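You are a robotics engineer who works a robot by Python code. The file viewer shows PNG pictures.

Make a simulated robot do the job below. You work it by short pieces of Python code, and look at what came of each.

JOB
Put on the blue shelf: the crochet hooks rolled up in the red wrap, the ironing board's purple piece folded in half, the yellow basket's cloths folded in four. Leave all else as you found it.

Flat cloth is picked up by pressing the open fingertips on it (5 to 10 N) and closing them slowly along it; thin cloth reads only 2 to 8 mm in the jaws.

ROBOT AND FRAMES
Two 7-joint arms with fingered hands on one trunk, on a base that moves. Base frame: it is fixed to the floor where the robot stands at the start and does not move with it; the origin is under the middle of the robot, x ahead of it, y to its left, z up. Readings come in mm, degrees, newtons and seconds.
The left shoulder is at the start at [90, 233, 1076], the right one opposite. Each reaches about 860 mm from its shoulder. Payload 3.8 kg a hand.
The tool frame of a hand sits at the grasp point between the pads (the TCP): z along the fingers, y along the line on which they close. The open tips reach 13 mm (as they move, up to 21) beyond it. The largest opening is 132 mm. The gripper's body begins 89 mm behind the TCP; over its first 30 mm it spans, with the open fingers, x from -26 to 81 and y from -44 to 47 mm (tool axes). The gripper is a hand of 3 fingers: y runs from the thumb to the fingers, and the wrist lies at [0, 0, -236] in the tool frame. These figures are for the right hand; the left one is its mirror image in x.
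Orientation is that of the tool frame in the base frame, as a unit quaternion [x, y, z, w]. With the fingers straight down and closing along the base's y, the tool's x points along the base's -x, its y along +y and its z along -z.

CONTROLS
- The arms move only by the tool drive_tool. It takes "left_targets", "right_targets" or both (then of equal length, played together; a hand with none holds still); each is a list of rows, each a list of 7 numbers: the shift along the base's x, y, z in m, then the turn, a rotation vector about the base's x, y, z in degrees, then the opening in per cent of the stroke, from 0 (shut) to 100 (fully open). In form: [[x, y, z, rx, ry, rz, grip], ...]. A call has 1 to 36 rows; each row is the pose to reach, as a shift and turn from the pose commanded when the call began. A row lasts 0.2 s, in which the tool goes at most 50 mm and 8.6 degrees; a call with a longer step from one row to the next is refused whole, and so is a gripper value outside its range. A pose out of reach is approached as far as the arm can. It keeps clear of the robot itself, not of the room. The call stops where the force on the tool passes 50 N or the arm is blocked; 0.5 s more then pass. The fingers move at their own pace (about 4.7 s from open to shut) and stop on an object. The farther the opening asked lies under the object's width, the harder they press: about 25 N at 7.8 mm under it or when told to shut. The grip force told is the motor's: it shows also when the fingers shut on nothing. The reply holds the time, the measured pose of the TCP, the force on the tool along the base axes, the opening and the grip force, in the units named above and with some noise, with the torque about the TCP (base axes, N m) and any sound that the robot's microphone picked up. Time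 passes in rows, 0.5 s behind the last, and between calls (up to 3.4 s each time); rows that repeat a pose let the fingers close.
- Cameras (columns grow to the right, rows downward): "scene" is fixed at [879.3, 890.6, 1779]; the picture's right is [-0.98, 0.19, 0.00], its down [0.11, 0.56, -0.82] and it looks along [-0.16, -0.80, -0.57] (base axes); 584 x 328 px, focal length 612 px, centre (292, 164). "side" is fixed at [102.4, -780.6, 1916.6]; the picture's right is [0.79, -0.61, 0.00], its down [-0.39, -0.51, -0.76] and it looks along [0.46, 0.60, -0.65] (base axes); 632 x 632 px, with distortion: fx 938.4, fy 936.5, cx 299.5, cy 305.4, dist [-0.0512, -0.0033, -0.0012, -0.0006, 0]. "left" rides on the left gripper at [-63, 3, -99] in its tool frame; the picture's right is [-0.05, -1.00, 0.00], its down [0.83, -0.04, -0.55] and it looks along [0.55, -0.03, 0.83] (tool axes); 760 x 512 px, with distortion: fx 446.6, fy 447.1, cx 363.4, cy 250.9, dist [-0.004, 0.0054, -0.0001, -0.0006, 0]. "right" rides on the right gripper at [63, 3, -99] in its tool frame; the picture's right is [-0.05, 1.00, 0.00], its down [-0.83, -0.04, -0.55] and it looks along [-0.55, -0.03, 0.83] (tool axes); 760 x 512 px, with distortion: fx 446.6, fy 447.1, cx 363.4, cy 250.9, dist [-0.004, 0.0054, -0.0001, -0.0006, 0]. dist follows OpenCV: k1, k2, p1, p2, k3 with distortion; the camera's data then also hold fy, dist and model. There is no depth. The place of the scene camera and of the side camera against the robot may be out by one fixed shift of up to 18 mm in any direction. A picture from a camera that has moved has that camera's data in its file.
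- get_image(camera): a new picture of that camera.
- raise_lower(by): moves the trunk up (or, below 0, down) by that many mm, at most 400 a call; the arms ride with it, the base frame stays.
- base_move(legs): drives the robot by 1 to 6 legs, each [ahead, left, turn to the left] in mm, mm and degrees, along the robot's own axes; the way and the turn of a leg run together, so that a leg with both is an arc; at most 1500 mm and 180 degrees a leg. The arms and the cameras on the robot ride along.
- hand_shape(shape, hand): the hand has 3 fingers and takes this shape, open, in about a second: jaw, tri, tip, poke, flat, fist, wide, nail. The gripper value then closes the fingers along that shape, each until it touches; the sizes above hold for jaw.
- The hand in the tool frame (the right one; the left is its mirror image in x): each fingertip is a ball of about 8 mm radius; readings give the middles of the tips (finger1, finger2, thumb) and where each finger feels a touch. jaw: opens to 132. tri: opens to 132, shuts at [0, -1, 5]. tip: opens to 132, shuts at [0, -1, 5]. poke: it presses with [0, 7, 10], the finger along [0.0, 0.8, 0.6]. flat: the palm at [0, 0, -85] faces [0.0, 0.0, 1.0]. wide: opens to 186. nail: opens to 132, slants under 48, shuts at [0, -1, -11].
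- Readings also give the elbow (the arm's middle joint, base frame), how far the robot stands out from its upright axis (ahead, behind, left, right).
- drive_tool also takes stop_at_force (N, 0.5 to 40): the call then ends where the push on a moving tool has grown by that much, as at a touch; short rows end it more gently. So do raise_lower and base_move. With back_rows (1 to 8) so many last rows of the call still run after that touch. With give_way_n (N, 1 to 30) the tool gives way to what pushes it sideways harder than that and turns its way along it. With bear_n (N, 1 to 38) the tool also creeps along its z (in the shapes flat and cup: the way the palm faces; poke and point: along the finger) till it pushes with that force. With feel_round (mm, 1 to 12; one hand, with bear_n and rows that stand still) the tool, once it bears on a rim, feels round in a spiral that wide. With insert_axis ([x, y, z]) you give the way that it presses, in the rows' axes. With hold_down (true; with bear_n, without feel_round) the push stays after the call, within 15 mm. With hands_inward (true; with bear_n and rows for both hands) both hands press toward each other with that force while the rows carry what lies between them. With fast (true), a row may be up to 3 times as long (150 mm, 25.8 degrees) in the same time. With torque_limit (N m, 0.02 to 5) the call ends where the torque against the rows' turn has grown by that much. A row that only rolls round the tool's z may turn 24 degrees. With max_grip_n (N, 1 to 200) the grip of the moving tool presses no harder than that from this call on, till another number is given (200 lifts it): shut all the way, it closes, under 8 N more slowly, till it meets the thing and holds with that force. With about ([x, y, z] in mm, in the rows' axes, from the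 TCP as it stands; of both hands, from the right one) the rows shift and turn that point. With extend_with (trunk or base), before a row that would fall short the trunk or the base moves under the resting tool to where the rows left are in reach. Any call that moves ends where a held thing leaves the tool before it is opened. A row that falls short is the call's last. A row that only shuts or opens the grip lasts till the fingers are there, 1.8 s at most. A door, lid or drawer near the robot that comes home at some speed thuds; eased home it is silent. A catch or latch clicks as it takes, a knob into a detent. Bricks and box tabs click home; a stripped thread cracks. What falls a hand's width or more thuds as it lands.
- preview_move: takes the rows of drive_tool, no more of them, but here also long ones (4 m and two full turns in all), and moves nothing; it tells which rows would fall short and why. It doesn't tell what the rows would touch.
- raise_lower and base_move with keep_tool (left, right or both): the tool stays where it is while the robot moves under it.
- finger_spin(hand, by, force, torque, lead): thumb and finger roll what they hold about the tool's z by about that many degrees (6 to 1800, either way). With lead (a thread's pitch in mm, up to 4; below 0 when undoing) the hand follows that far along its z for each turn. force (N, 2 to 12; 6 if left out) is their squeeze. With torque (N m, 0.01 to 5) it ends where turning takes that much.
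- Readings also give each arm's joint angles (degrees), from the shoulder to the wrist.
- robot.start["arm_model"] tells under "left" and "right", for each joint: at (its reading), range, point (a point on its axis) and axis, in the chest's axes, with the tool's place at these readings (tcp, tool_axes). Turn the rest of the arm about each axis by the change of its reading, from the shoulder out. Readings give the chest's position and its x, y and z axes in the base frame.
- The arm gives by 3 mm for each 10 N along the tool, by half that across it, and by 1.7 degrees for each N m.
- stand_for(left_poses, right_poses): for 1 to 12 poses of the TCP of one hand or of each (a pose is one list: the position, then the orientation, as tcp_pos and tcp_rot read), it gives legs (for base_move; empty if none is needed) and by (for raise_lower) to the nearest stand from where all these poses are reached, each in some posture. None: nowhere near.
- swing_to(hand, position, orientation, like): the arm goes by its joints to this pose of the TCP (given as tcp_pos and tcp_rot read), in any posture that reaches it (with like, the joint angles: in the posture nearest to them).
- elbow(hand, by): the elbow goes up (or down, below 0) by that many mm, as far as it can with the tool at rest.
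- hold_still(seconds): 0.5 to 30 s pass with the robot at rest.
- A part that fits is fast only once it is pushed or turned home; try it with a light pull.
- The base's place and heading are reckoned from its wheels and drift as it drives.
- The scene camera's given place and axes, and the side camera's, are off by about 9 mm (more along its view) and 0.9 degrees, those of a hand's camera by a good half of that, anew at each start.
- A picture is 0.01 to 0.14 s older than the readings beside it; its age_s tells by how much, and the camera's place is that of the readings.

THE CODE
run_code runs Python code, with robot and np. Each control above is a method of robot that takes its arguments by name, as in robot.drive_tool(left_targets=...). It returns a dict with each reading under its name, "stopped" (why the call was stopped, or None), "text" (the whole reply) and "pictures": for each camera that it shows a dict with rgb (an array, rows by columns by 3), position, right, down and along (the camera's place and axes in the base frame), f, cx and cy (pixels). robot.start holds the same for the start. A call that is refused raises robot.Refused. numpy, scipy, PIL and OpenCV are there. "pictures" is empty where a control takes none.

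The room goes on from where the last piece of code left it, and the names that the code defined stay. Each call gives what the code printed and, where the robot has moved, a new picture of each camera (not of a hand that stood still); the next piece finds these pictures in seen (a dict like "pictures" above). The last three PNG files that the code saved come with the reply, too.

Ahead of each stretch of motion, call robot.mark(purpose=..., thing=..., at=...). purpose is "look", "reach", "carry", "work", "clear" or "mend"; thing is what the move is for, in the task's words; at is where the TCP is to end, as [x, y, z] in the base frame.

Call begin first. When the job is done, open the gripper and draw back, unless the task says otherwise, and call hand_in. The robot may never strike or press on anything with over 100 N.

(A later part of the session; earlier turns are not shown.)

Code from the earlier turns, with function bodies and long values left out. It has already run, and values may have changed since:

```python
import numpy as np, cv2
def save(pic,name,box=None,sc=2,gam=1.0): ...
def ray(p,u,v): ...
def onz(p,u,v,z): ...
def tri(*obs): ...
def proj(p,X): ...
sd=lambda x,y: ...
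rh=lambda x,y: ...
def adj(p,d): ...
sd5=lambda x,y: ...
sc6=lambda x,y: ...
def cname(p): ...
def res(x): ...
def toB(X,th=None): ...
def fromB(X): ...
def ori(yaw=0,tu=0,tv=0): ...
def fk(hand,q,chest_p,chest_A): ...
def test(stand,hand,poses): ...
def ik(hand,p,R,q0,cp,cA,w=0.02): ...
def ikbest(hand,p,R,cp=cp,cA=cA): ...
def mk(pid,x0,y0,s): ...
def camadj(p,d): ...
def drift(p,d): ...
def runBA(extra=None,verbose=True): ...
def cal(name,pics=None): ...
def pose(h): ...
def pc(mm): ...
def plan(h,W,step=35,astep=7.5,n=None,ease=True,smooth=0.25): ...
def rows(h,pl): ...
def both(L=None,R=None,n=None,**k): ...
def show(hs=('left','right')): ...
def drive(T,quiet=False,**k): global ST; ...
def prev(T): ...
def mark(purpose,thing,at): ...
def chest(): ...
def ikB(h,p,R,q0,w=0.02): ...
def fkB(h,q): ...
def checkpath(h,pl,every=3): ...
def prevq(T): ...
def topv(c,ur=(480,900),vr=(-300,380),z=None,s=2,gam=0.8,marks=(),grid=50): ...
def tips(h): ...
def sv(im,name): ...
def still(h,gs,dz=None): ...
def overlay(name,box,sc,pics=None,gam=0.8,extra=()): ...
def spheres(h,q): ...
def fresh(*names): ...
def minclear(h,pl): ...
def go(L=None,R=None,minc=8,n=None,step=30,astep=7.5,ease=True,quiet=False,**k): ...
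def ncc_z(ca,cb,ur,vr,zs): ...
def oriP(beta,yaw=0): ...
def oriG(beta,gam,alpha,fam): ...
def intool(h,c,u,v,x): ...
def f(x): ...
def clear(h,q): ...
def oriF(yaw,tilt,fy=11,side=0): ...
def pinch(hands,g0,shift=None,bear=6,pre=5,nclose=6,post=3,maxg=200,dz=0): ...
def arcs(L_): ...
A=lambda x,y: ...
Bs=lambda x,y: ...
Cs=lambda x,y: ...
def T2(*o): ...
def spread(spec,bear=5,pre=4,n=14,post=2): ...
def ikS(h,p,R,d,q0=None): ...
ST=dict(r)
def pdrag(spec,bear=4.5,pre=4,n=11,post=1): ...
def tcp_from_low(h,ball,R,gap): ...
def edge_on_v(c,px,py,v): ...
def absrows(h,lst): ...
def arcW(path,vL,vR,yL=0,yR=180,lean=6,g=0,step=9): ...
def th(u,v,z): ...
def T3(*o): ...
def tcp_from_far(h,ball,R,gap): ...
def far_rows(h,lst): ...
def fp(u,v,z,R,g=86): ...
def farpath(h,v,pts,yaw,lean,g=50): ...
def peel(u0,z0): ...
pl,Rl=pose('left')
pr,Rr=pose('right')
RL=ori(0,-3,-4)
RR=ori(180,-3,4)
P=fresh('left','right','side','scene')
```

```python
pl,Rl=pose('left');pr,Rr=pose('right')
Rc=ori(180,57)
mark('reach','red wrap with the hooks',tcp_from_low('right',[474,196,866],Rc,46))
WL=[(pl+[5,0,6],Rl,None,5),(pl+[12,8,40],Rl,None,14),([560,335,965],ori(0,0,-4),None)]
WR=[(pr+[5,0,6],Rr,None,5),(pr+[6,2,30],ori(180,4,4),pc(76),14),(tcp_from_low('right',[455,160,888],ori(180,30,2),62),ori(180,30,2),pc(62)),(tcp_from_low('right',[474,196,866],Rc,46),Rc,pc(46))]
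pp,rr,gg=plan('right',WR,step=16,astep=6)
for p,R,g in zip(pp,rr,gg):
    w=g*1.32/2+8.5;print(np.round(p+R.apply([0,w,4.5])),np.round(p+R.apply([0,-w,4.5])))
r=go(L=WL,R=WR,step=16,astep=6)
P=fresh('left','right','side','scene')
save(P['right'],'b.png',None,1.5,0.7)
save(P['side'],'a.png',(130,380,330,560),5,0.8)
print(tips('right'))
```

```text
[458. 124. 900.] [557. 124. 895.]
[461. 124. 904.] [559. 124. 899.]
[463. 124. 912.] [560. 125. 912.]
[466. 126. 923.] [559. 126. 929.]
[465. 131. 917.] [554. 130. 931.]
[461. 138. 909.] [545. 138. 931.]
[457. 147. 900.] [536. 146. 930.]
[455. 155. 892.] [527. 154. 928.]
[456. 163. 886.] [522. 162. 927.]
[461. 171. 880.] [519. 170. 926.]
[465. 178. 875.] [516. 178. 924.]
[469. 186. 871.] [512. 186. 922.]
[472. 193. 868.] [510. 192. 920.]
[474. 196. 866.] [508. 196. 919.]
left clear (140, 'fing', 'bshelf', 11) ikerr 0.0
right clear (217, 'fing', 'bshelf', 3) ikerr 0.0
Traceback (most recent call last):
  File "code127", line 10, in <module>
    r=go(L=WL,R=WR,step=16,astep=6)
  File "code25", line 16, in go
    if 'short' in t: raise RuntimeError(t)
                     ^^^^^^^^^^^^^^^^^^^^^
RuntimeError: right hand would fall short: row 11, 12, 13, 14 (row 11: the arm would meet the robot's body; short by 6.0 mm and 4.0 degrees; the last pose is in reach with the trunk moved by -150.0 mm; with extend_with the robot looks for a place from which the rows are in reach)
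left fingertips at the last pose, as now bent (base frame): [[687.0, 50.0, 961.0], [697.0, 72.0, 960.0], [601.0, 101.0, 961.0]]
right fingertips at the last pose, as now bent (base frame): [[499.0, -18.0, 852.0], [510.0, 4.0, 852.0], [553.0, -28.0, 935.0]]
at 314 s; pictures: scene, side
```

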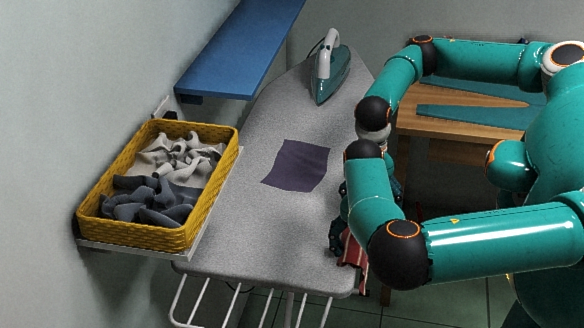

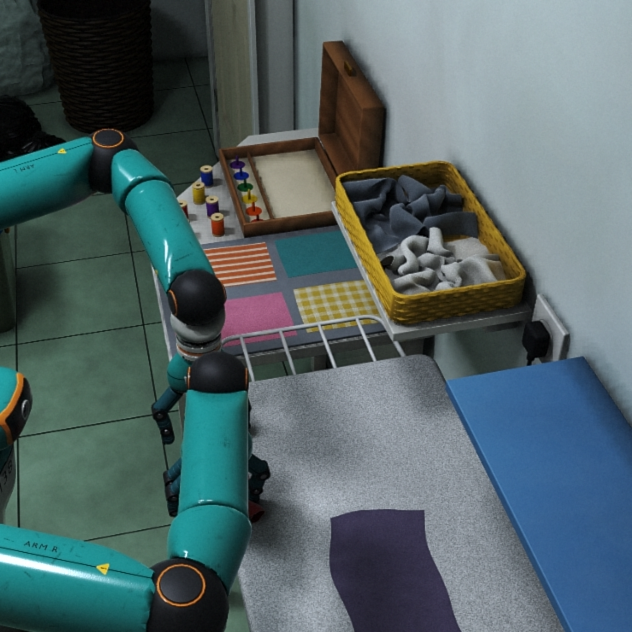

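```python
import inspect
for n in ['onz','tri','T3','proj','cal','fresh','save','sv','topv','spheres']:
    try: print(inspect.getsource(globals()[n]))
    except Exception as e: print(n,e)
P=fresh('scene','side','left','right')
print(type(P))
show()
```

```text
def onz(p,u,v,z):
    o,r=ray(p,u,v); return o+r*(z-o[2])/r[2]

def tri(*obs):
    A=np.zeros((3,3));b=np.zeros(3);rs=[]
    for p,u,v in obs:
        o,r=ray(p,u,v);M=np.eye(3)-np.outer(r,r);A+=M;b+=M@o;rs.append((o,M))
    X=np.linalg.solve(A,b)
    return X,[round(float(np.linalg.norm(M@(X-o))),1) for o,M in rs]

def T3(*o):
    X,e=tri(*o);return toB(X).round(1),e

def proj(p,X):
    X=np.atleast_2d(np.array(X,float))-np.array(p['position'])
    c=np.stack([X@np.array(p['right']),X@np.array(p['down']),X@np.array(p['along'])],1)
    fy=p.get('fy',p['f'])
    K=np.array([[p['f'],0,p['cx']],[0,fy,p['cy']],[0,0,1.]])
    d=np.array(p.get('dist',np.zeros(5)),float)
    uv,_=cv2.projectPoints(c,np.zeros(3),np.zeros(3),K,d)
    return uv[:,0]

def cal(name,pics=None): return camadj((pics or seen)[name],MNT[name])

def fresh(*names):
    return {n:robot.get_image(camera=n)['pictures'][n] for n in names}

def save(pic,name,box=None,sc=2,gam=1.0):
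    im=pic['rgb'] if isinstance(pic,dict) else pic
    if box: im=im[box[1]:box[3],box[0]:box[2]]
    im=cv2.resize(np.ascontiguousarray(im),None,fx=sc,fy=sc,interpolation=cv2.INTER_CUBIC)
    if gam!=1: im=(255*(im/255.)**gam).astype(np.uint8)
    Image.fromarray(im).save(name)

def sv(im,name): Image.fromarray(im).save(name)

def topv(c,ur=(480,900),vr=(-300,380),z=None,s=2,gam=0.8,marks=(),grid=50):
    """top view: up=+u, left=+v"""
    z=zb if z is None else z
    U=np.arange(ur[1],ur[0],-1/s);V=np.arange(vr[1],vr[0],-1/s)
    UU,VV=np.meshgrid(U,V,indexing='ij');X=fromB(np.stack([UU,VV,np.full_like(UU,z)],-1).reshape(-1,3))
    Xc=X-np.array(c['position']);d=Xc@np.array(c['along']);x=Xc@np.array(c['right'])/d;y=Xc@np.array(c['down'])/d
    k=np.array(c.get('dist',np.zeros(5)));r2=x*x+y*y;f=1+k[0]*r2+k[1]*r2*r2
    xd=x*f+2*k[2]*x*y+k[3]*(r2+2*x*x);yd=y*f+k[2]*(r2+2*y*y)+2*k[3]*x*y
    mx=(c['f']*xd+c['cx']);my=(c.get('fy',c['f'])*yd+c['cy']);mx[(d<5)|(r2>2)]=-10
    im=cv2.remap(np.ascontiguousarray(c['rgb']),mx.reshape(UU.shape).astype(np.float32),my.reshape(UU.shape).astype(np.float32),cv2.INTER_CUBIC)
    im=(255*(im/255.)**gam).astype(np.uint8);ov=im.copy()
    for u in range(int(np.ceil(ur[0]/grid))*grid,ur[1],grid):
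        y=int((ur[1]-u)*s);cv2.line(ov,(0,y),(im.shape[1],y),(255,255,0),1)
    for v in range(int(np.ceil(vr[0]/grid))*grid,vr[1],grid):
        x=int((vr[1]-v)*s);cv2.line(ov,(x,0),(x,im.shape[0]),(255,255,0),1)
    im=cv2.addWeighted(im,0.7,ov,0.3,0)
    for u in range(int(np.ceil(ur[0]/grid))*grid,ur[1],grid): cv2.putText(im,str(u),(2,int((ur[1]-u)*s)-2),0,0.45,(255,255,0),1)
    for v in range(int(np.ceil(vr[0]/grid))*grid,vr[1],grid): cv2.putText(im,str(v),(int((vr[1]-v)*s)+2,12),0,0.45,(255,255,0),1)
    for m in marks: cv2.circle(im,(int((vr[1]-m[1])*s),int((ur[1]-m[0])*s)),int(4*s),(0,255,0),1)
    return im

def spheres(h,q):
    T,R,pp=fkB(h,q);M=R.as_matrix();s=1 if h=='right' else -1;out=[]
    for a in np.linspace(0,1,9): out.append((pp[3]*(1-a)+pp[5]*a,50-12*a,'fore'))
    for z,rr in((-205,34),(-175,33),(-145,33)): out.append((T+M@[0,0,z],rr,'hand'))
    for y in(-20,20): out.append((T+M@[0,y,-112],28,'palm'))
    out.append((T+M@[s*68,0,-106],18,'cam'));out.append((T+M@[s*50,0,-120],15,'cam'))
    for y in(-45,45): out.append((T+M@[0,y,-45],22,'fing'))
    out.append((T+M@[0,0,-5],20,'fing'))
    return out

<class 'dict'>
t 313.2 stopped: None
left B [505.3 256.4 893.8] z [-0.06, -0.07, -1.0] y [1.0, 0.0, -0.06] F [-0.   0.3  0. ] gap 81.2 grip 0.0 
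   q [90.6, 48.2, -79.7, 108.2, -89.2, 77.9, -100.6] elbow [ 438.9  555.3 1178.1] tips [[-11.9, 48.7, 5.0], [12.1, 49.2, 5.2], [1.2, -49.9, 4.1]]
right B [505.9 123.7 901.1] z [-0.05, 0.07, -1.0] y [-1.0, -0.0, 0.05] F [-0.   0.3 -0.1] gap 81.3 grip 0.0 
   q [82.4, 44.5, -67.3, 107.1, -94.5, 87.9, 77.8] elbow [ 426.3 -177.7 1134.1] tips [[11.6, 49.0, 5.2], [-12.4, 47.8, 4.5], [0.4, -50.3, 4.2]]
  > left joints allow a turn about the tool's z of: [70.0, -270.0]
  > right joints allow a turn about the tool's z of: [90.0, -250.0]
at 314 s; pictures: none, as the robot has not moved
```

```python
save(P['scene'],'a.png',sc=2.5)
save(P['side'],'b.png',sc=1.8)
sv(np.vstack([P['left']['rgb'],P['right']['rgb']]),'c.png')
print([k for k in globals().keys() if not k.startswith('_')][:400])
```

```text
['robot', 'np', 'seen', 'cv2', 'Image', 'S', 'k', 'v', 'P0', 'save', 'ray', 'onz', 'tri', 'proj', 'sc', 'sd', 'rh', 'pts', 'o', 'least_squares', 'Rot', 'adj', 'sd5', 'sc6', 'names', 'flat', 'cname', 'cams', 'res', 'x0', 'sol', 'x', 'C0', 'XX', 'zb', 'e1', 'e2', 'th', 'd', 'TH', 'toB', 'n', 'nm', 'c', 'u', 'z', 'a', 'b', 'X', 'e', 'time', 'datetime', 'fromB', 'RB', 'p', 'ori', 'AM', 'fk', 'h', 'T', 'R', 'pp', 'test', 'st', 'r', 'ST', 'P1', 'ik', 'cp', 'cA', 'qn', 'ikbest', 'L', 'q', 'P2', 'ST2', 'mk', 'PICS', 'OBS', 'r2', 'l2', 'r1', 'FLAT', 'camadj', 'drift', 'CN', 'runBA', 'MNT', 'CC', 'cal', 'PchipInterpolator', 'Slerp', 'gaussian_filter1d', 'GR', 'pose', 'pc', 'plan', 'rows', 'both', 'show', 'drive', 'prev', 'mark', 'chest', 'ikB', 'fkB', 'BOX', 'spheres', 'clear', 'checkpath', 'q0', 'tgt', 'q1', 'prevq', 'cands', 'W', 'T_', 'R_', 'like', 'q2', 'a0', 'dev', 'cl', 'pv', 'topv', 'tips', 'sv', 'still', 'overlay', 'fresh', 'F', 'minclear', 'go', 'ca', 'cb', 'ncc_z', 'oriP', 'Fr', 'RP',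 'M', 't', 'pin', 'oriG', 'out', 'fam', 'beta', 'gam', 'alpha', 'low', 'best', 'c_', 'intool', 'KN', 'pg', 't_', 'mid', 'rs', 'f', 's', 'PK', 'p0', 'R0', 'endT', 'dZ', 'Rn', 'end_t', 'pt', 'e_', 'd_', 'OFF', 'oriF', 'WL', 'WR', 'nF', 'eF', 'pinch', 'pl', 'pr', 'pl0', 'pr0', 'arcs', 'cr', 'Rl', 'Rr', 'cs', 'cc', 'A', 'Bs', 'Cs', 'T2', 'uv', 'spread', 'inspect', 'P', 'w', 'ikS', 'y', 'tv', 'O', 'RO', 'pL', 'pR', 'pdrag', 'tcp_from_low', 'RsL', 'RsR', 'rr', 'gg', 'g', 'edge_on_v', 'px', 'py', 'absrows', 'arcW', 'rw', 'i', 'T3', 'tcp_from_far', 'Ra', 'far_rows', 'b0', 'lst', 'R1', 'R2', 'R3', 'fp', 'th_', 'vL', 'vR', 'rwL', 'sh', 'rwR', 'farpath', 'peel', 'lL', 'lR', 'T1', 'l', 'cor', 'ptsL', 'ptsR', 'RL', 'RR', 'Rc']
at 314 s; pictures: a.png, b.png, c.png
```

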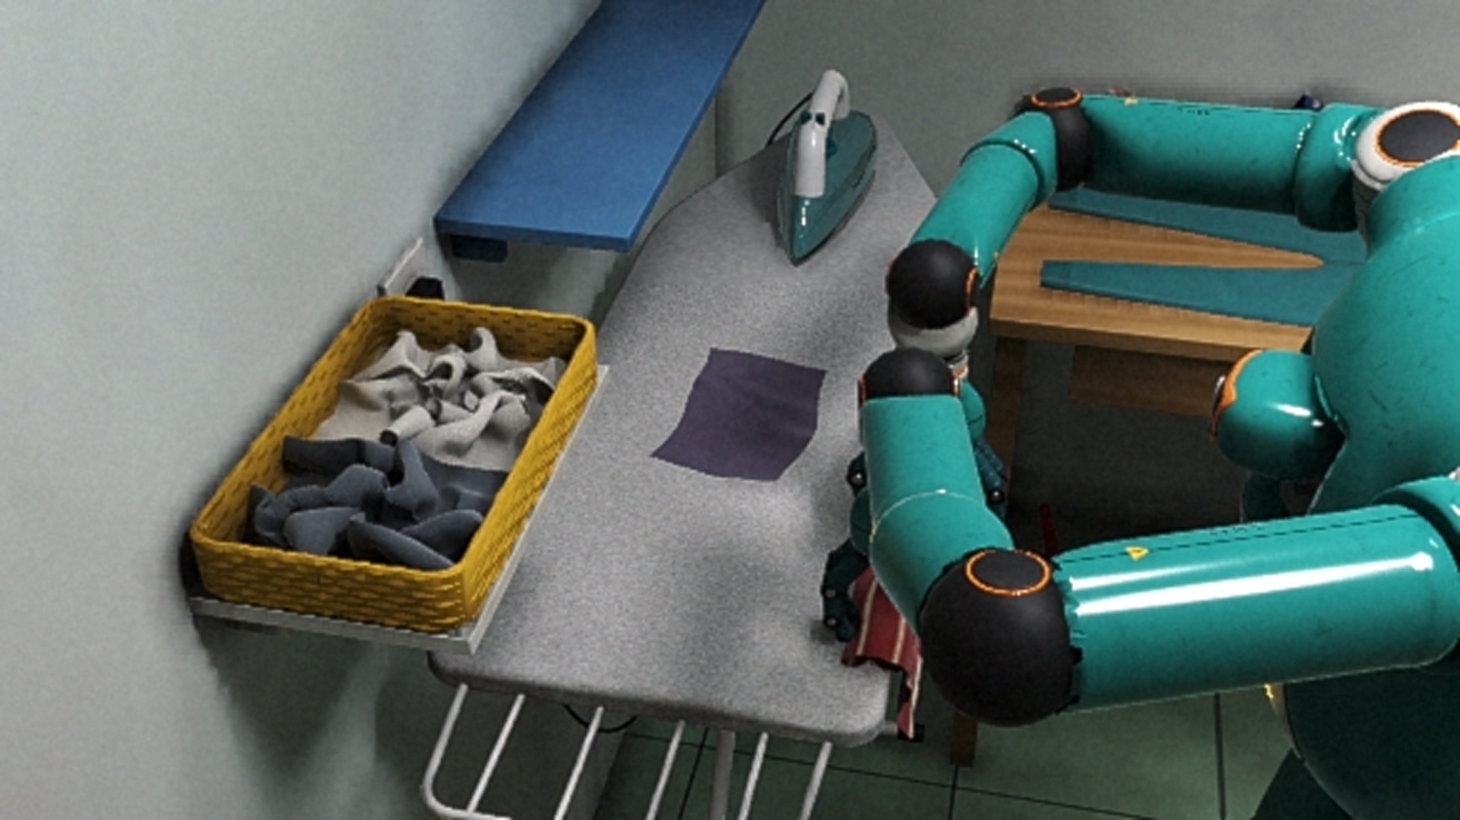

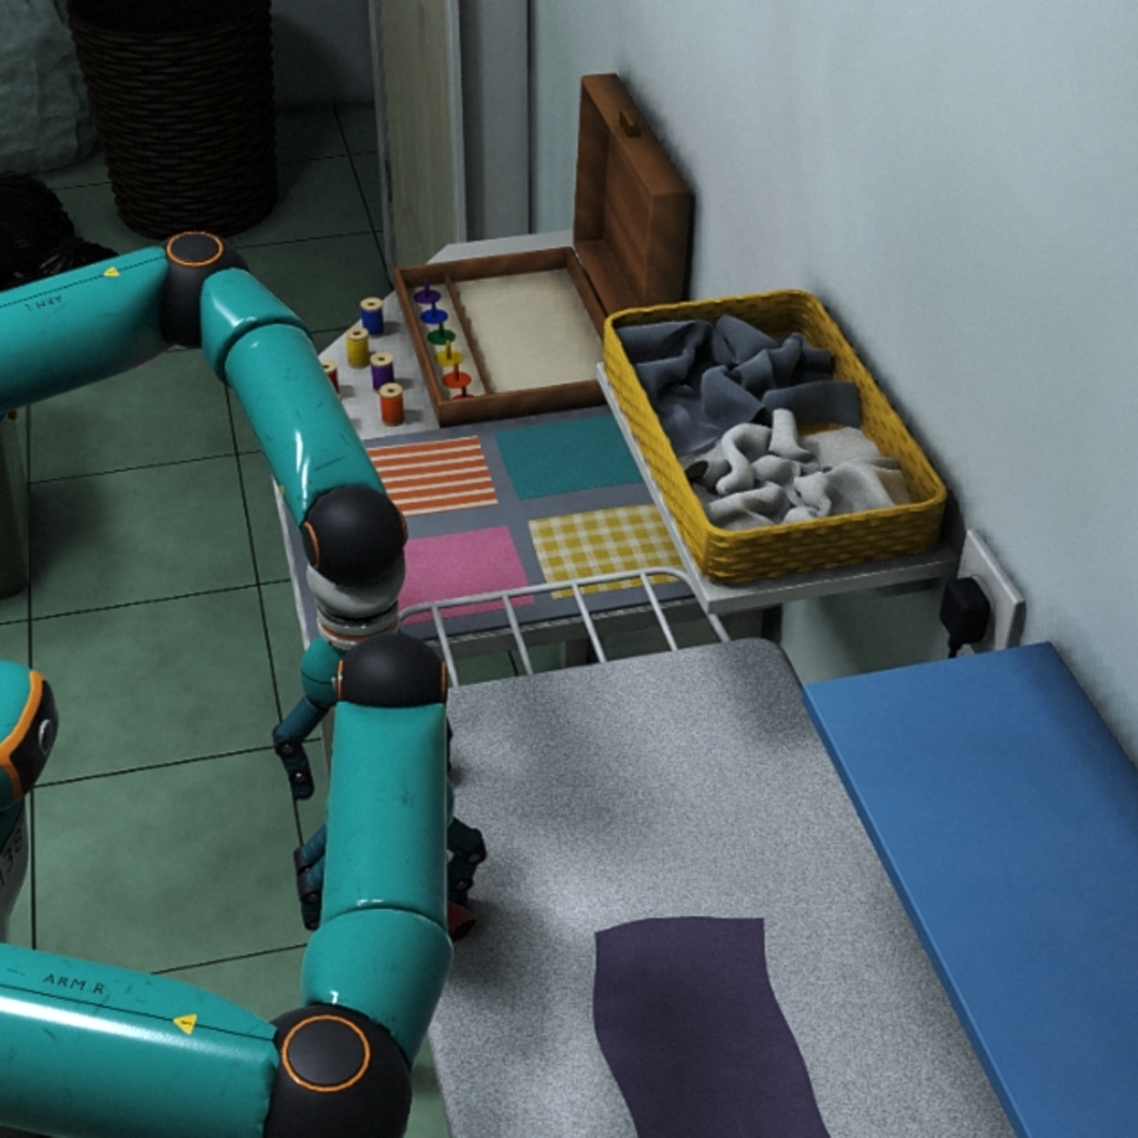

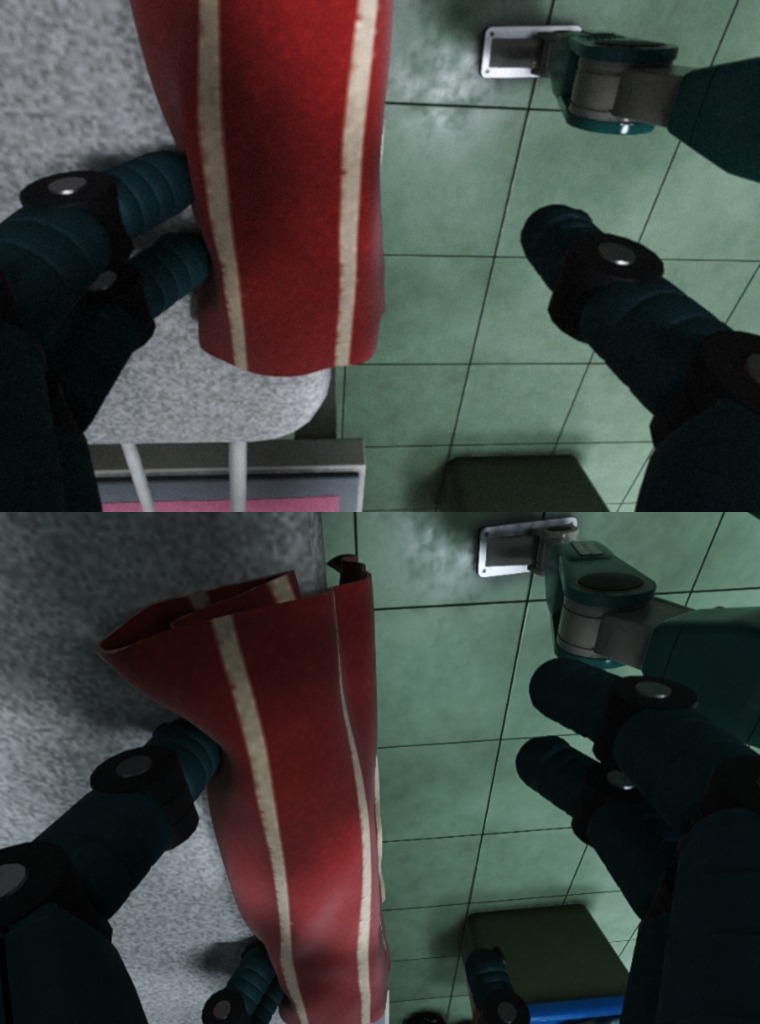

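```python
print(ST['text'])
for d in (40,60,80,100):
  for tl in (57,):
    Rc=ori(180,tl)
    W=[(np.array([510+d,130,960]),ori(180,10,3),None),(tcp_from_low('right',[470+d,196,866],Rc,46),Rc,pc(46)),(tcp_from_low('right',[503+d,196,873],Rc,46),Rc,pc(46))]
    WL=[(np.array([512,258,930]),None,None),(np.array([540+d,400,980]),None,None)]
    T=both(L=WL,R=W,step=30)
    print(d,tl,robot.preview_move(**T)['text'][:400])
    q,e=ikB('right',W[-1][0],Rc,ST['right_joint angles']);print(np.round(q),e)
```

```text
time_s: 313.2
left_tcp_pos: [565.8, 31.7, 893.8]
left_tcp_rot: [0.836, 0.548, -0.043, -0.006]
left_contact_force: [0.1, 0.3, 0.0]
left_wrist_torque: [-0.09, -0.01, -0.01]
left_finger_gap: 81.2
left_grip_force: 0.0
left_shape: jaw
left_fingertips: [[-11.9, 48.7, 5.0], [12.1, 49.2, 5.2], [1.2, -49.9, 4.1]]
left_joint angles: [90.6, 48.2, -79.7, 108.2, -89.2, 77.9, -100.6]
left_elbow: [625.1, 332.1, 1178.1]
right_tcp_pos: [512.9, -90.1, 901.1]
right_tcp_rot: [-0.546, 0.836, 0.041, 0.016]
right_contact_force: [0.1, 0.3, -0.1]
right_wrist_torque: [-0.05, -0.04, 0.02]
right_finger_gap: 81.3
right_grip_force: 0.0
right_shape: jaw
right_fingertips: [[11.6, 49.0, 5.2], [-12.4, 47.8, 4.5], [0.4, -50.3, 4.2]]
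right_joint angles: [82.4, 44.5, -67.3, 107.1, -94.5, 87.9, 77.8]
right_elbow: [318.9, -334.0, 1134.1]
left joints allow a turn about the tool's z of: [70.0, -270.0]
right joints allow a turn about the tool's z of: [90.0, -250.0]
trunk travel left (down, up): [-467.0, 14.0]
robot x, y, heading: [168.0, 136.0, -24.5]
stands out: [480.0, 280.0, 430.0, 420.0]
chest position: [163.4, 136.7, 1172.2]
chest axes: [[0.8938, -0.4068, -0.1886], [0.4142, 0.9102, 0.0001], [0.1716, -0.0782, 0.9821]]
40 57 every row is in reach
left fingertips at the last pose, as now bent (base frame): [[731.0, 102.0, 973.0], [741.0, 124.0, 972.0], [645.0, 153.0, 979.0]]
right fingertips at the last pose, as now bent (base frame): [[562.0, -46.0, 859.0], [573.0, -24.0, 859.0], [616.0, -56.0, 942.0]]
[  88.   26.  -94.  120. -162.  101.  116.] 0.014504695093942832
60 57 every row is in reach
left fingertips at the last pose, as now bent (base frame): [[749.0, 94.0, 973.0], [759.0, 116.0, 972.0], [664.0, 145.0, 979.0]]
right fingertips at the last pose, as now bent (base frame): [[581.0, -54.0, 859.0], [591.0, -32.0, 859.0], [635.0, -64.0, 942.0]]
[  88.   27.  -93.  117. -162.   98.  114.] 0.014311858095681746
80 57 every row is in reach
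left fingertips at the last pose, as now bent (base frame): [[768.0, 86.0, 973.0], [777.0, 108.0, 972.0], [682.0, 137.0, 979.0]]
right fingertips at the last pose, as now bent (base frame): [[599.0, -62.0, 859.0], [609.0, -40.0, 859.0], [653.0, -72.0, 942.0]]
[  88.   28.  -92.  114. -162.   95.  112.] 0.013996481739154111
100 57 every row is in reach
left fingertips at the last pose, as now bent (base frame): [[786.0, 78.0, 973.0], [796.0, 100.0, 972.0], [700.0, 129.0, 979.0]]
right fingertips at the last pose, as now bent (base frame): [[617.0, -70.0, 859.0], [628.0, -48.0, 859.0], [671.0, -80.0, 942.0]]
[  87.   28.  -91.  110. -162.   91.  109.] 0.013541276285220364
at 314 s; pictures: scene, side
```

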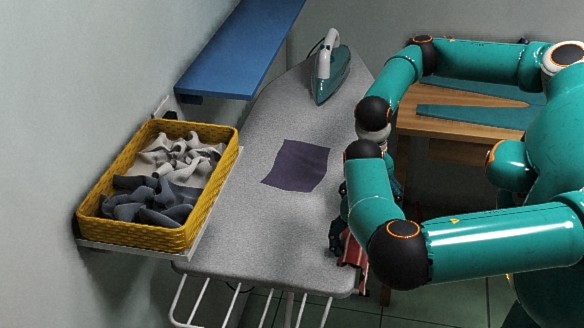

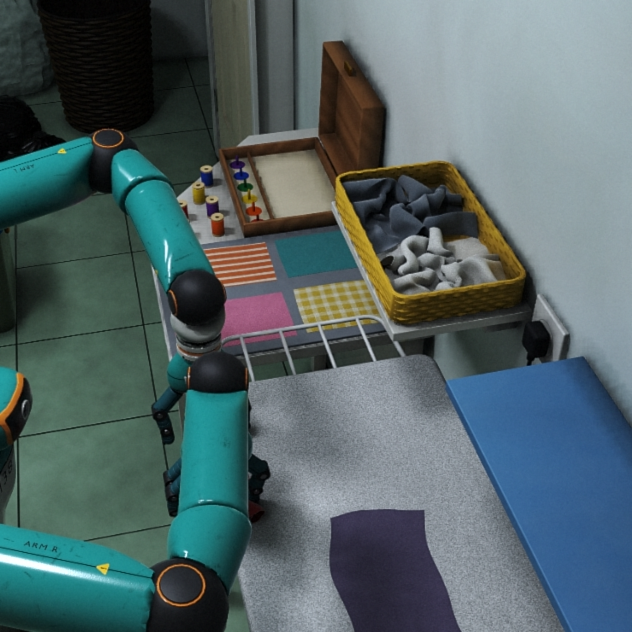

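```python
print([ (j['range']) for j in robot.start['arm_model']['right']['joints']] if 'joints' in robot.start['arm_model']['right'] else robot.start['arm_model']['right'].keys())
pl_,Rl_=pose('left');pr_,Rr_=pose('right')
mark('clear','red wrap',[520,185,955])
WL=[(pl_+[6,0,3],None,None,8),(pl_+[9,4,35],None,None,20),(np.array([530,400,990]),ori(0,10,0),pc(60))]
WR=[(pr_+[6,0,3],None,None,8),(pr_+[9,0,35],None,None,20),(np.array([520,180,955]),ori(180,33,0),pc(46))]
go(L=WL,R=WR,step=30)
```

```text
dict_keys(['at', 'range', 'point', 'axis', 'slides', 'tcp', 'tool_axes'])
left clear (172, 'fing', 'bshelf', 9) ikerr 0.0
right clear (207, 'fing', 'bshelf', 4) ikerr 0.0
t 316.3 stopped: None
left B [529.5 399.7 989.6] z [0.18, -0.0, -0.98] y [0.98, -0.0, 0.18] F [-1.   0.6  0.2] gap 59.3 grip 0.1 
   q [94.8, 76.0, -74.6, 123.0, -90.0, 80.8, -110.6] elbow [ 351.5  666.6 1244.9] tips [[-12.1, 38.2, 5.9], [12.1, 37.7, 6.1], [0.1, -39.2, 3.8]]
right B [519.9 180.7 955.6] z [0.54, -0.0, -0.84] y [-0.84, -0.0, -0.54] F [-0.2  0.4 -0.1] gap 43.1 grip 0.0 
   q [94.0, 35.3, -76.2, 124.1, -125.4, 97.0, 106.1] elbow [ 452.9 -111.4 1170.9] tips [[12.8, 29.5, 4.7], [-11.3, 28.8, 4.7], [0.2, -29.8, 4.0]]
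  > left joints allow a turn about the tool's z of: [60.0, -280.0]
  > right joints allow a turn about the tool's z of: [80.0, -340.0]
at 316 s; pictures: scene, right, left, side
```

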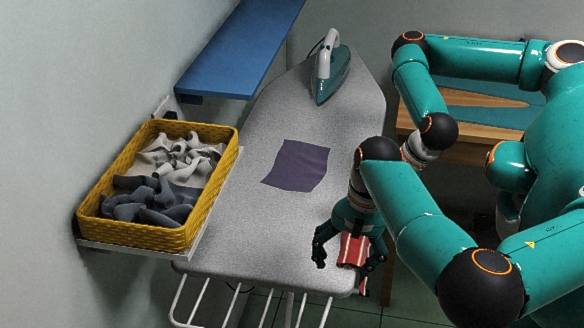

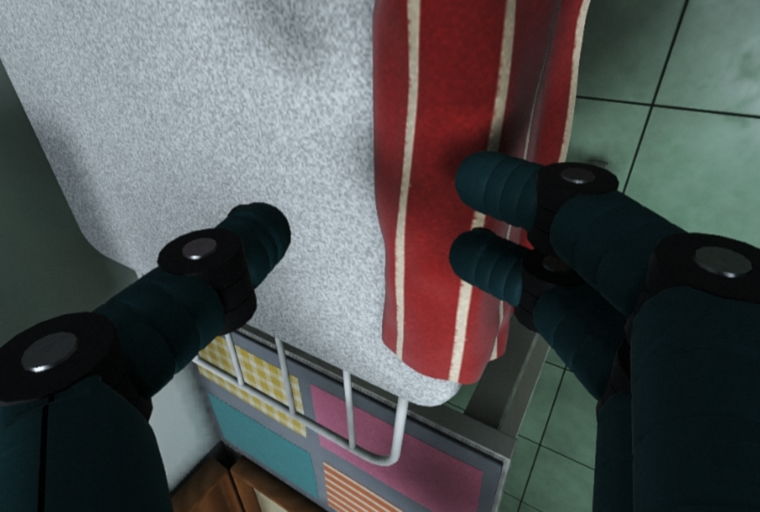

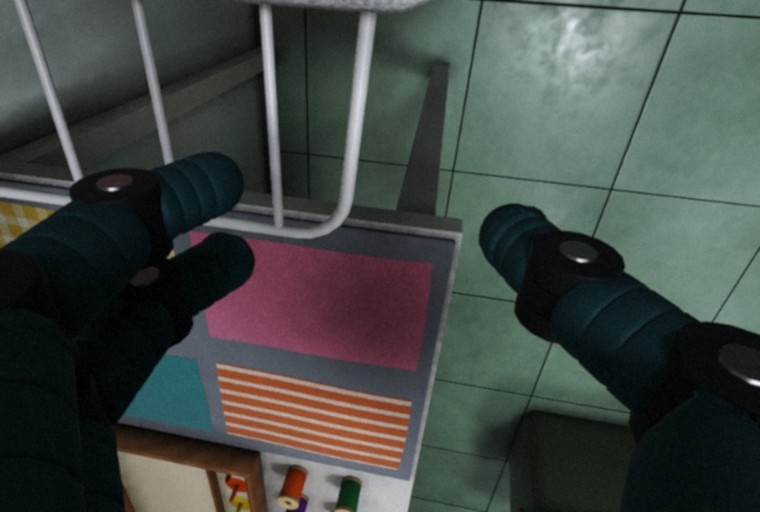

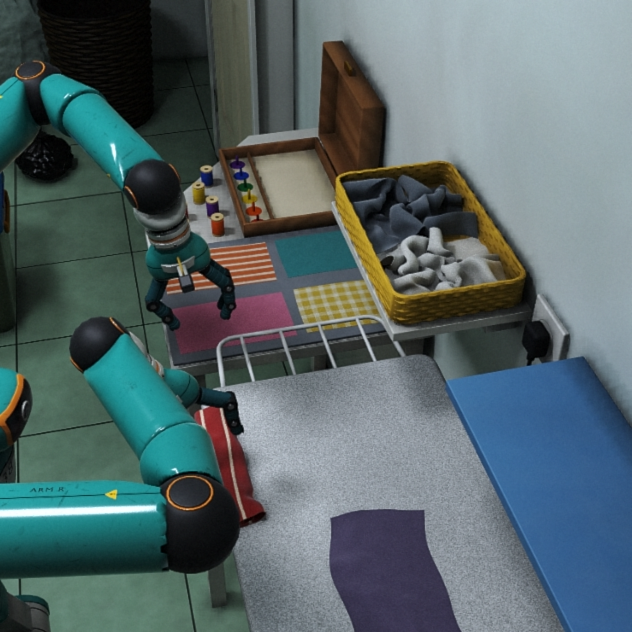

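```python
print(robot.start['arm_model']['right']['range'])
cR0=cal('right'); P_before=dict(seen)
Rc=ori(180,57)
pre=tcp_from_low('right',[474,196,866],Rc,46)
mark('reach','red wrap with hooks',pre)
ST=dict(robot.base_move(legs=[[-60,0,0]])); show()
go(R=[(pre,Rc,pc(46))],step=22,astep=6)
```

```text
[[-66.0, 170.0], [-23.0, 147.0], [-147.0, 147.0], [2.0, 144.0], [-164.0, 164.0], [-115.0, 115.0], [-172.0, 172.0]]
t 317.6 stopped: None
left B [469.  400.2 990.7] z [0.18, -0.0, -0.98] y [0.98, -0.0, 0.18] F [-1.4  0.5  0.5] gap 60.1 grip 0.1 
   q [94.8, 75.9, -74.6, 123.0, -90.0, 80.9, -110.5] elbow [ 292.7  666.7 1244.8] tips [[-12.8, 38.7, 4.9], [11.8, 37.8, 5.0], [0.1, -39.2, 3.8]]
right B [459.4 181.5 956.6] z [0.54, -0.0, -0.84] y [-0.84, -0.0, -0.54] F [-0.4  0.2 -0.4] gap 45.4 grip 0.0 
   q [94.0, 35.3, -76.1, 124.1, -125.3, 96.9, 106.1] elbow [ 393.9 -111.1 1171.1] tips [[12.0, 29.6, 4.9], [-11.9, 31.0, 5.0], [-0.3, -32.1, 3.9]]
right clear (274, 'fing', 'bshelf', 0) ikerr 0.0
t 319.2 stopped: None
right B [487.6 195.9 894.6] z [0.84, 0.0, -0.55] y [-0.55, 0.01, -0.84] F [ 0.   0.7 -0.2] gap 45.5 grip 0.0 
   q [97.9, 23.9, -103.8, 120.6, -155.5, 98.5, 128.3] elbow [ 399.9  -47.4 1160. ] tips [[12.0, 29.6, 4.9], [-11.9, 31.0, 5.0], [-0.3, -32.1, 3.9]]
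  > right joints allow a turn about the tool's z of: [50.0, -220.0]
at 319 s; pictures: scene, right, left, side
```

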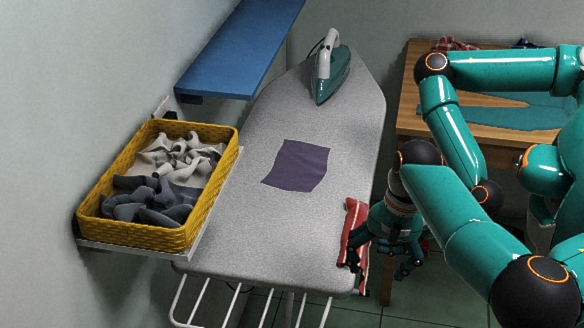

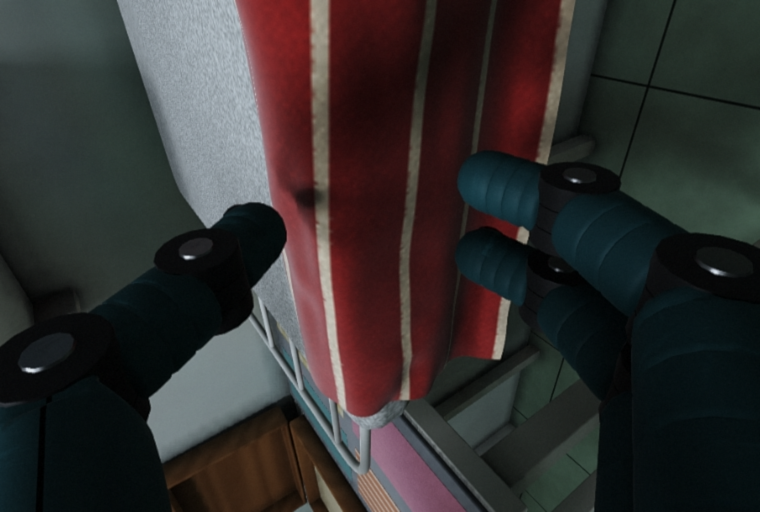

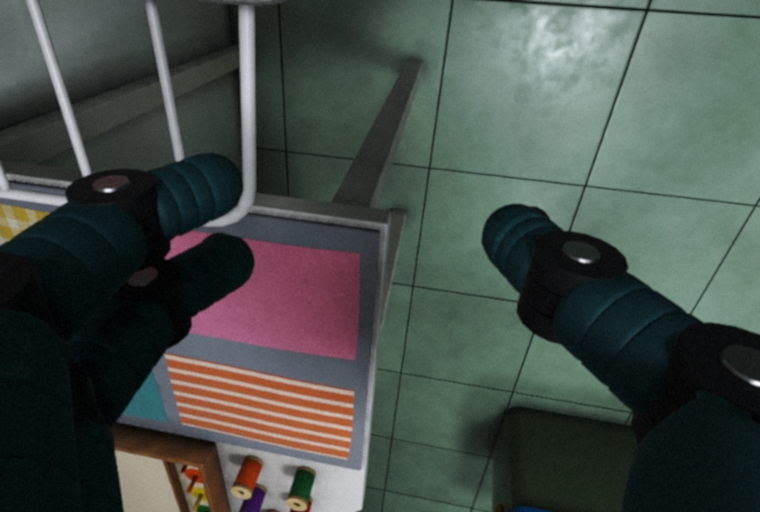

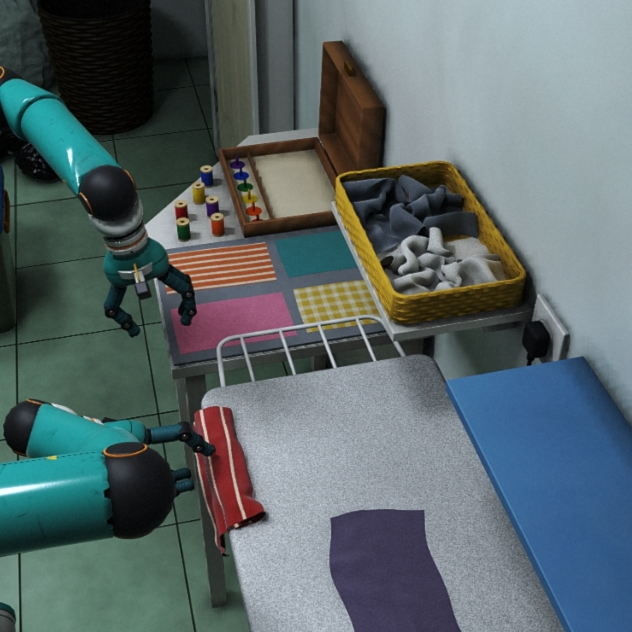

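```python
cR1=cal('right')
save(cR0,'a.png',box=(330,0,630,420),sc=3,gam=0.6)
save(cR1,'b.png',box=(230,0,630,440),sc=3,gam=0.6)
save(seen['side'],'c.png',box=(150,380,310,580),sc=6,gam=0.8)
print(toB(np.array(cR0['position'])),toB(np.array(cR1['position'])))
```

```text
[ 465.6  119.9 1038.5] [404.1 134.8 947.4]
at 319 s; pictures: a.png, b.png, c.png
```

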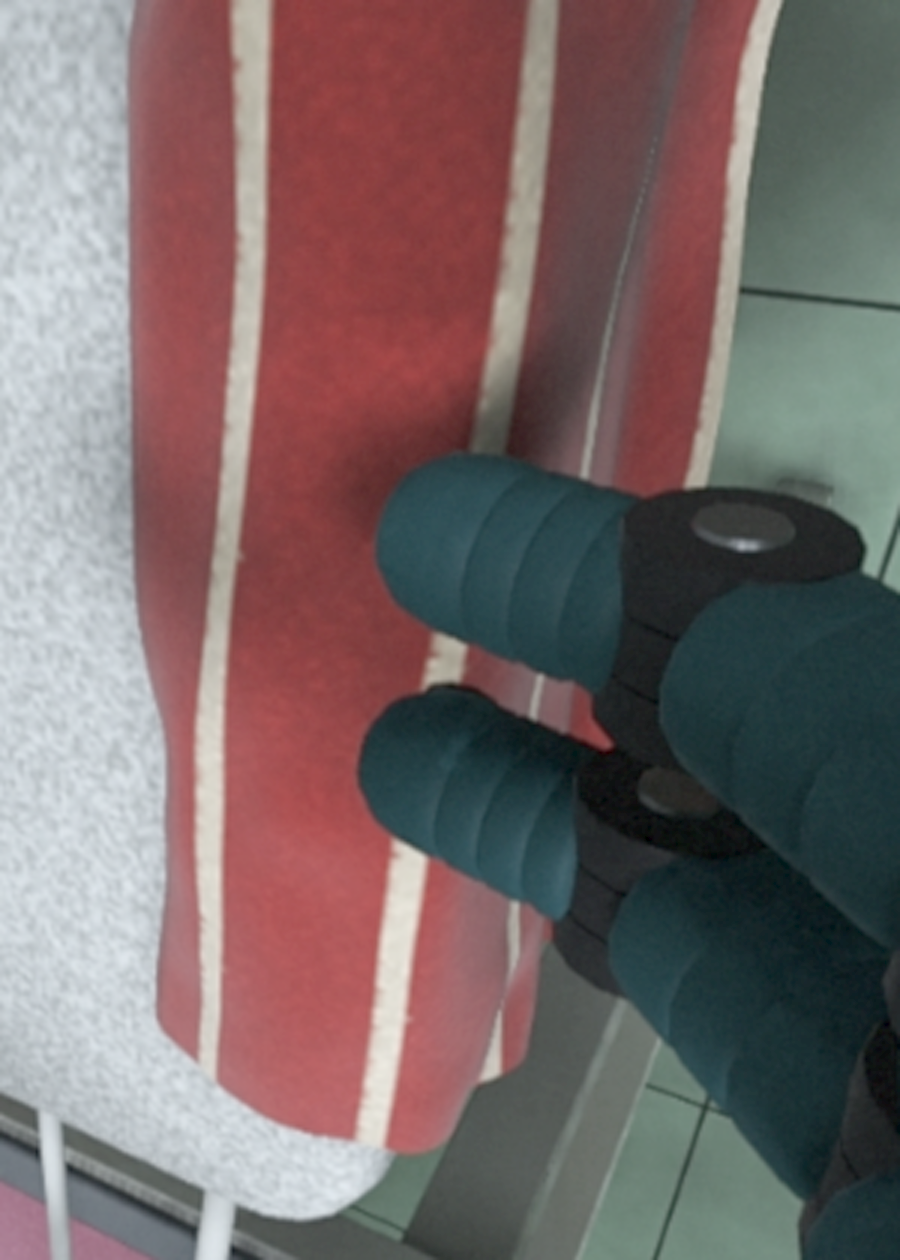

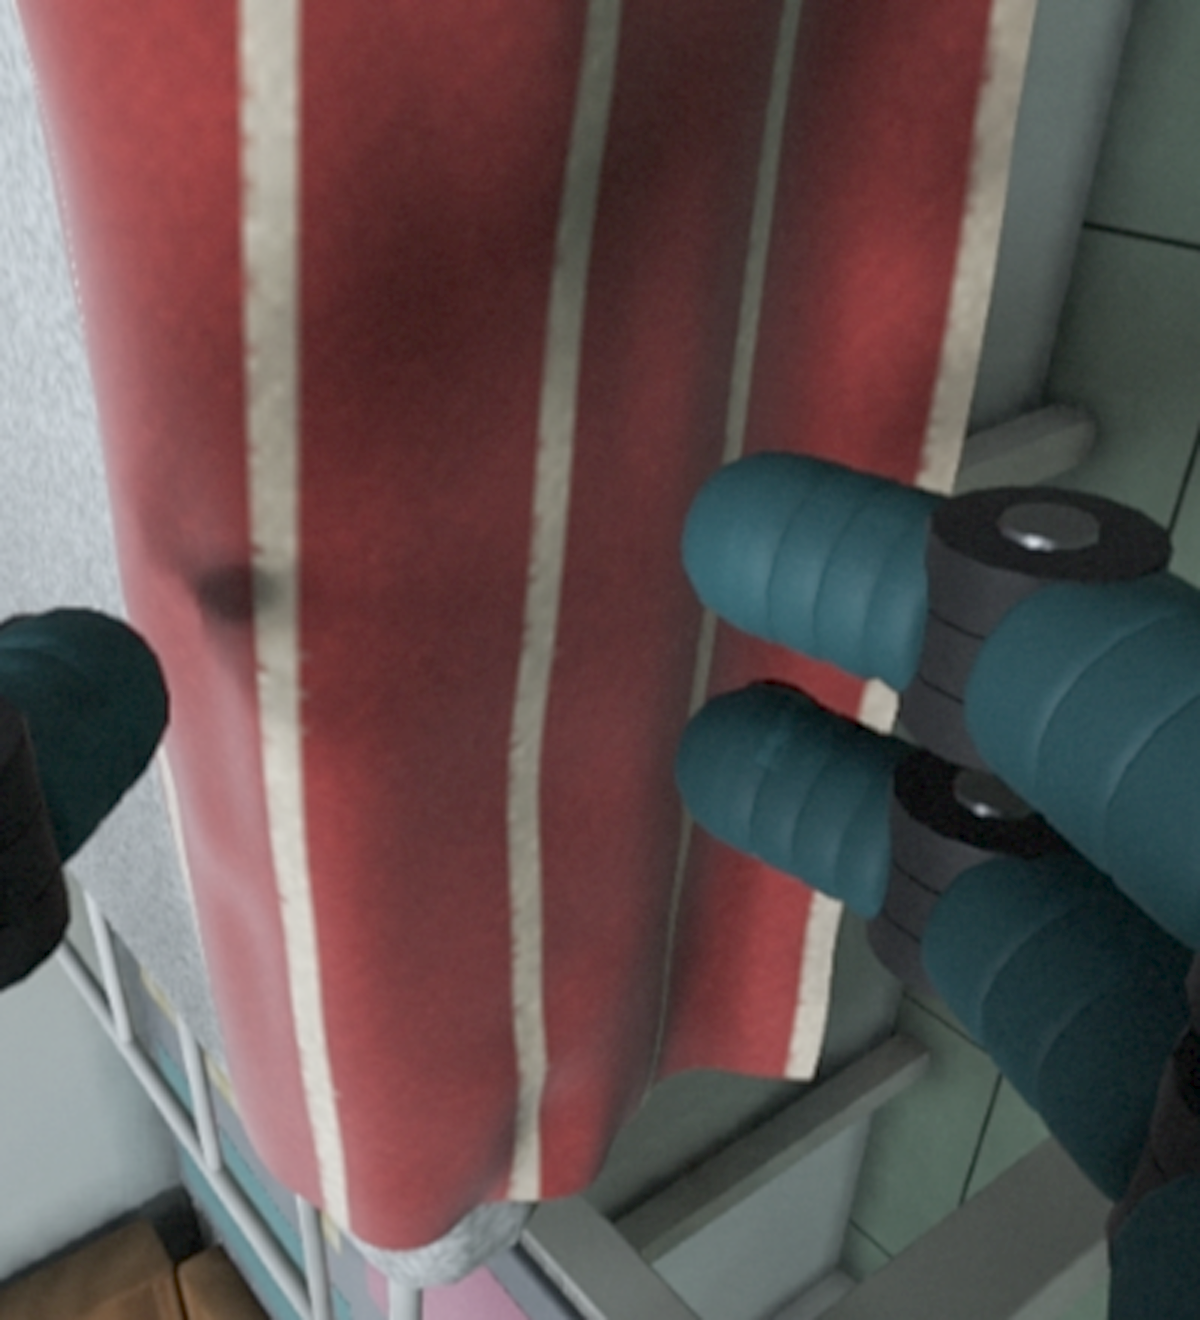

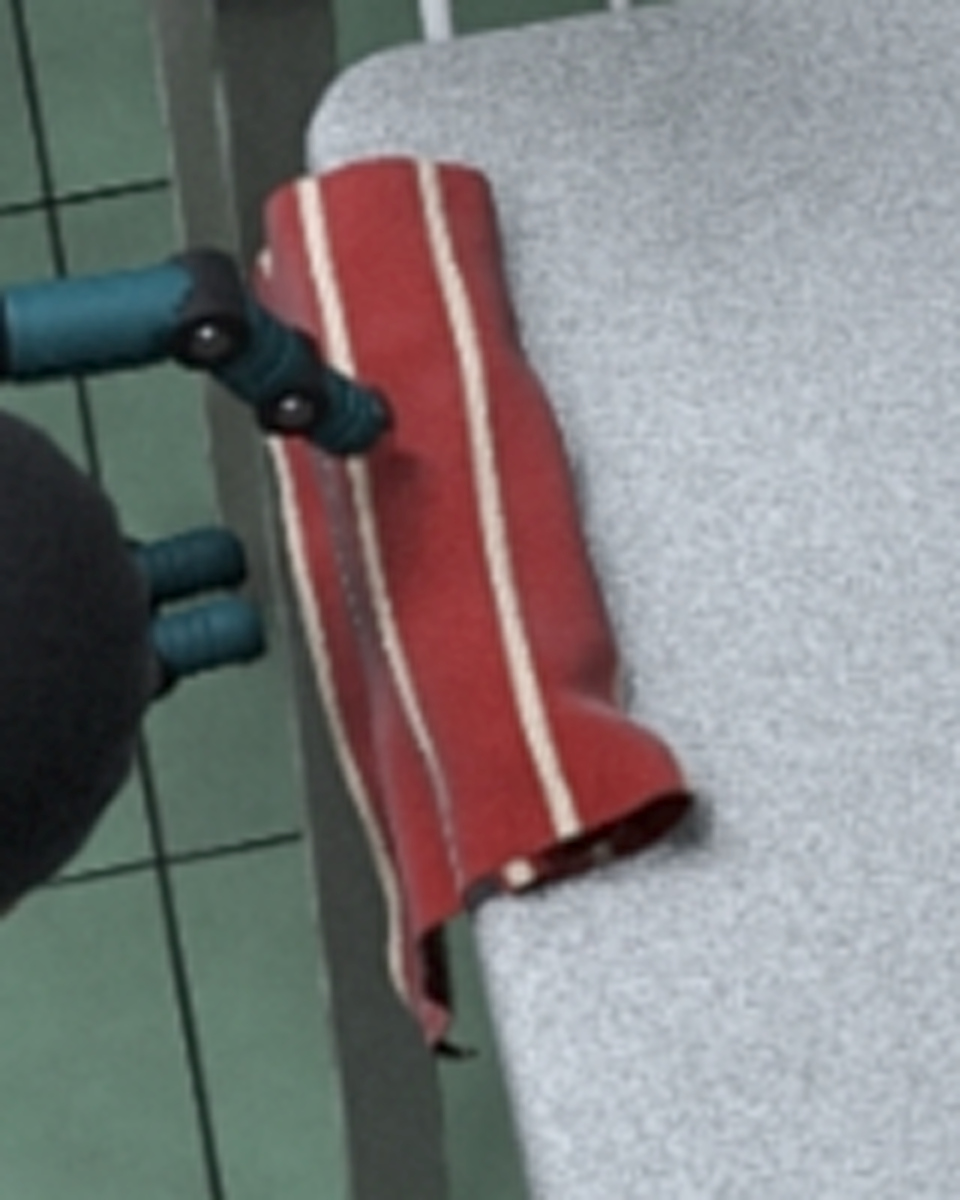

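```python
def curve_tri(c0,pts0,c1,pts1):
    """pts: polylines in px of the same curve; returns 3D B points for pts1"""
    pts0=np.array(pts0,float);t=np.linspace(0,len(pts0)-1,400)
    P0=np.stack([np.interp(t,np.arange(len(pts0)),pts0[:,i]) for i in range(2)],1)
    out=[]
    for u,v in pts1:
        best=None
        for a,b in P0:
            X,e=tri((c0,a,b),(c1,u,v))
            o,r=ray(c1,u,v);d=np.linalg.norm(np.cross(X-o,r))
            if best is None or d<best[0]: best=(d,X)
        out.append((toB(best[1]).round(1),round(best[0],1)))
    return out
f0=lambda L:[(330+x/3,y/3) for x,y in L]
f1=lambda L:[(230+x/3,y/3) for x,y in L]
print('s2',curve_tri(cR0,f0([(540,0),(520,200),(493,430),(445,660),(405,870),(372,1142)]),cR1,f1([(270,10),(272,400),(278,700),(298,950),(338,1222)])))
print('s3',curve_tri(cR0,f0([(685,30),(640,220),(595,400),(537,700),(515,930),(490,1075)]),cR1,f1([(603,10),(560,400),(528,720),(524,900),(525,1195)])))
print('s5',curve_tri(cR0,f0([(765,0),(737,150),(718,350),(698,480),(600,900)]),cR1,f1([(1012,10),(975,250),(942,470)])))
# board's corner and rack for drift check
print(T3((cR0,330+215/3,1195/3),(cR1,230+405/3,1290/3)))
```

```text
s2 [(array([509.1, 145.3, 890.3]), np.float64(0.0)), (array([507.6, 175.1, 894.9]), np.float64(0.1)), (array([509.6, 206.4, 897.2]), np.float64(0.0)), (array([511.9, 242.1, 897.8]), np.float64(0.0)), (array([513.1, 295. , 896.8]), np.float64(0.0))]
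s3 [(array([501.4, 147.7, 862.9]), np.float64(0.0)), (array([503.6, 181.2, 865.5]), np.float64(0.0)), (array([503.9, 217.2, 869.5]), np.float64(0.0)), (array([502.9, 242.3, 871.1]), np.float64(0.1)), (array([501.6, 296. , 872.5]), np.float64(0.1))]
s5 [(array([502.1, 153.5, 805.9]), np.float64(0.0)), (array([500.2, 177.1, 807.9]), np.float64(0.0)), (array([497.7, 202.1, 810.4]), np.float64(0.1))]
(array([559.1, 388.8, 861.3]), [5.1, 5.1])
at 319 s; pictures: none, as the robot has not moved
```

```python
tg=np.array([509.3,195,891.7])
mark('reach','red wrap with hooks',tg)
p,R=pose('right')
lst=[(p+(tg-p)*a,Rc,pc(g)) for a,g in((0.15,45),(0.42,44),(0.7,42),(0.9,39),(1.0,35))]+[(tg,Rc,0)]+[(tg,Rc,0)]*2
T={'right_targets':absrows('right',lst)}
print(robot.preview_move(**T)['text'][:100])
drive(T,max_grip_n=12)
print(tips('right'))
```

```text
every row is in reach
right fingertips at the last pose, as now bent (base frame): [[529.0, -32.0, 8
t 321.5 stopped: None
right B [509.6 195.1 893.1] z [0.84, -0.0, -0.54] y [-0.54, -0.0, -0.84] F [-1.2  0.2  4.7] gap 19.6 grip 11.7 
   q [100.9, 24.1, -106.6, 117.1, -154.0, 93.2, 129.3] elbow [ 400.3  -43.8 1177. ] tips [[12.3, 13.0, 2.9], [-11.9, 13.2, 2.6], [0.0, -13.7, 1.3]]
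  > left_mean force: [-0.79, 1.18, 0.27]
  > right_mean force: [0.02, 0.4, 2.64]
  > right joints allow a turn about the tool's z of: [60.0, -360.0]
[[504.9 182.8 880.6]
 [504.6 207.  880.6]
 [518.1 195.1 903.9]]
at 322 s; pictures: scene, right, side
```

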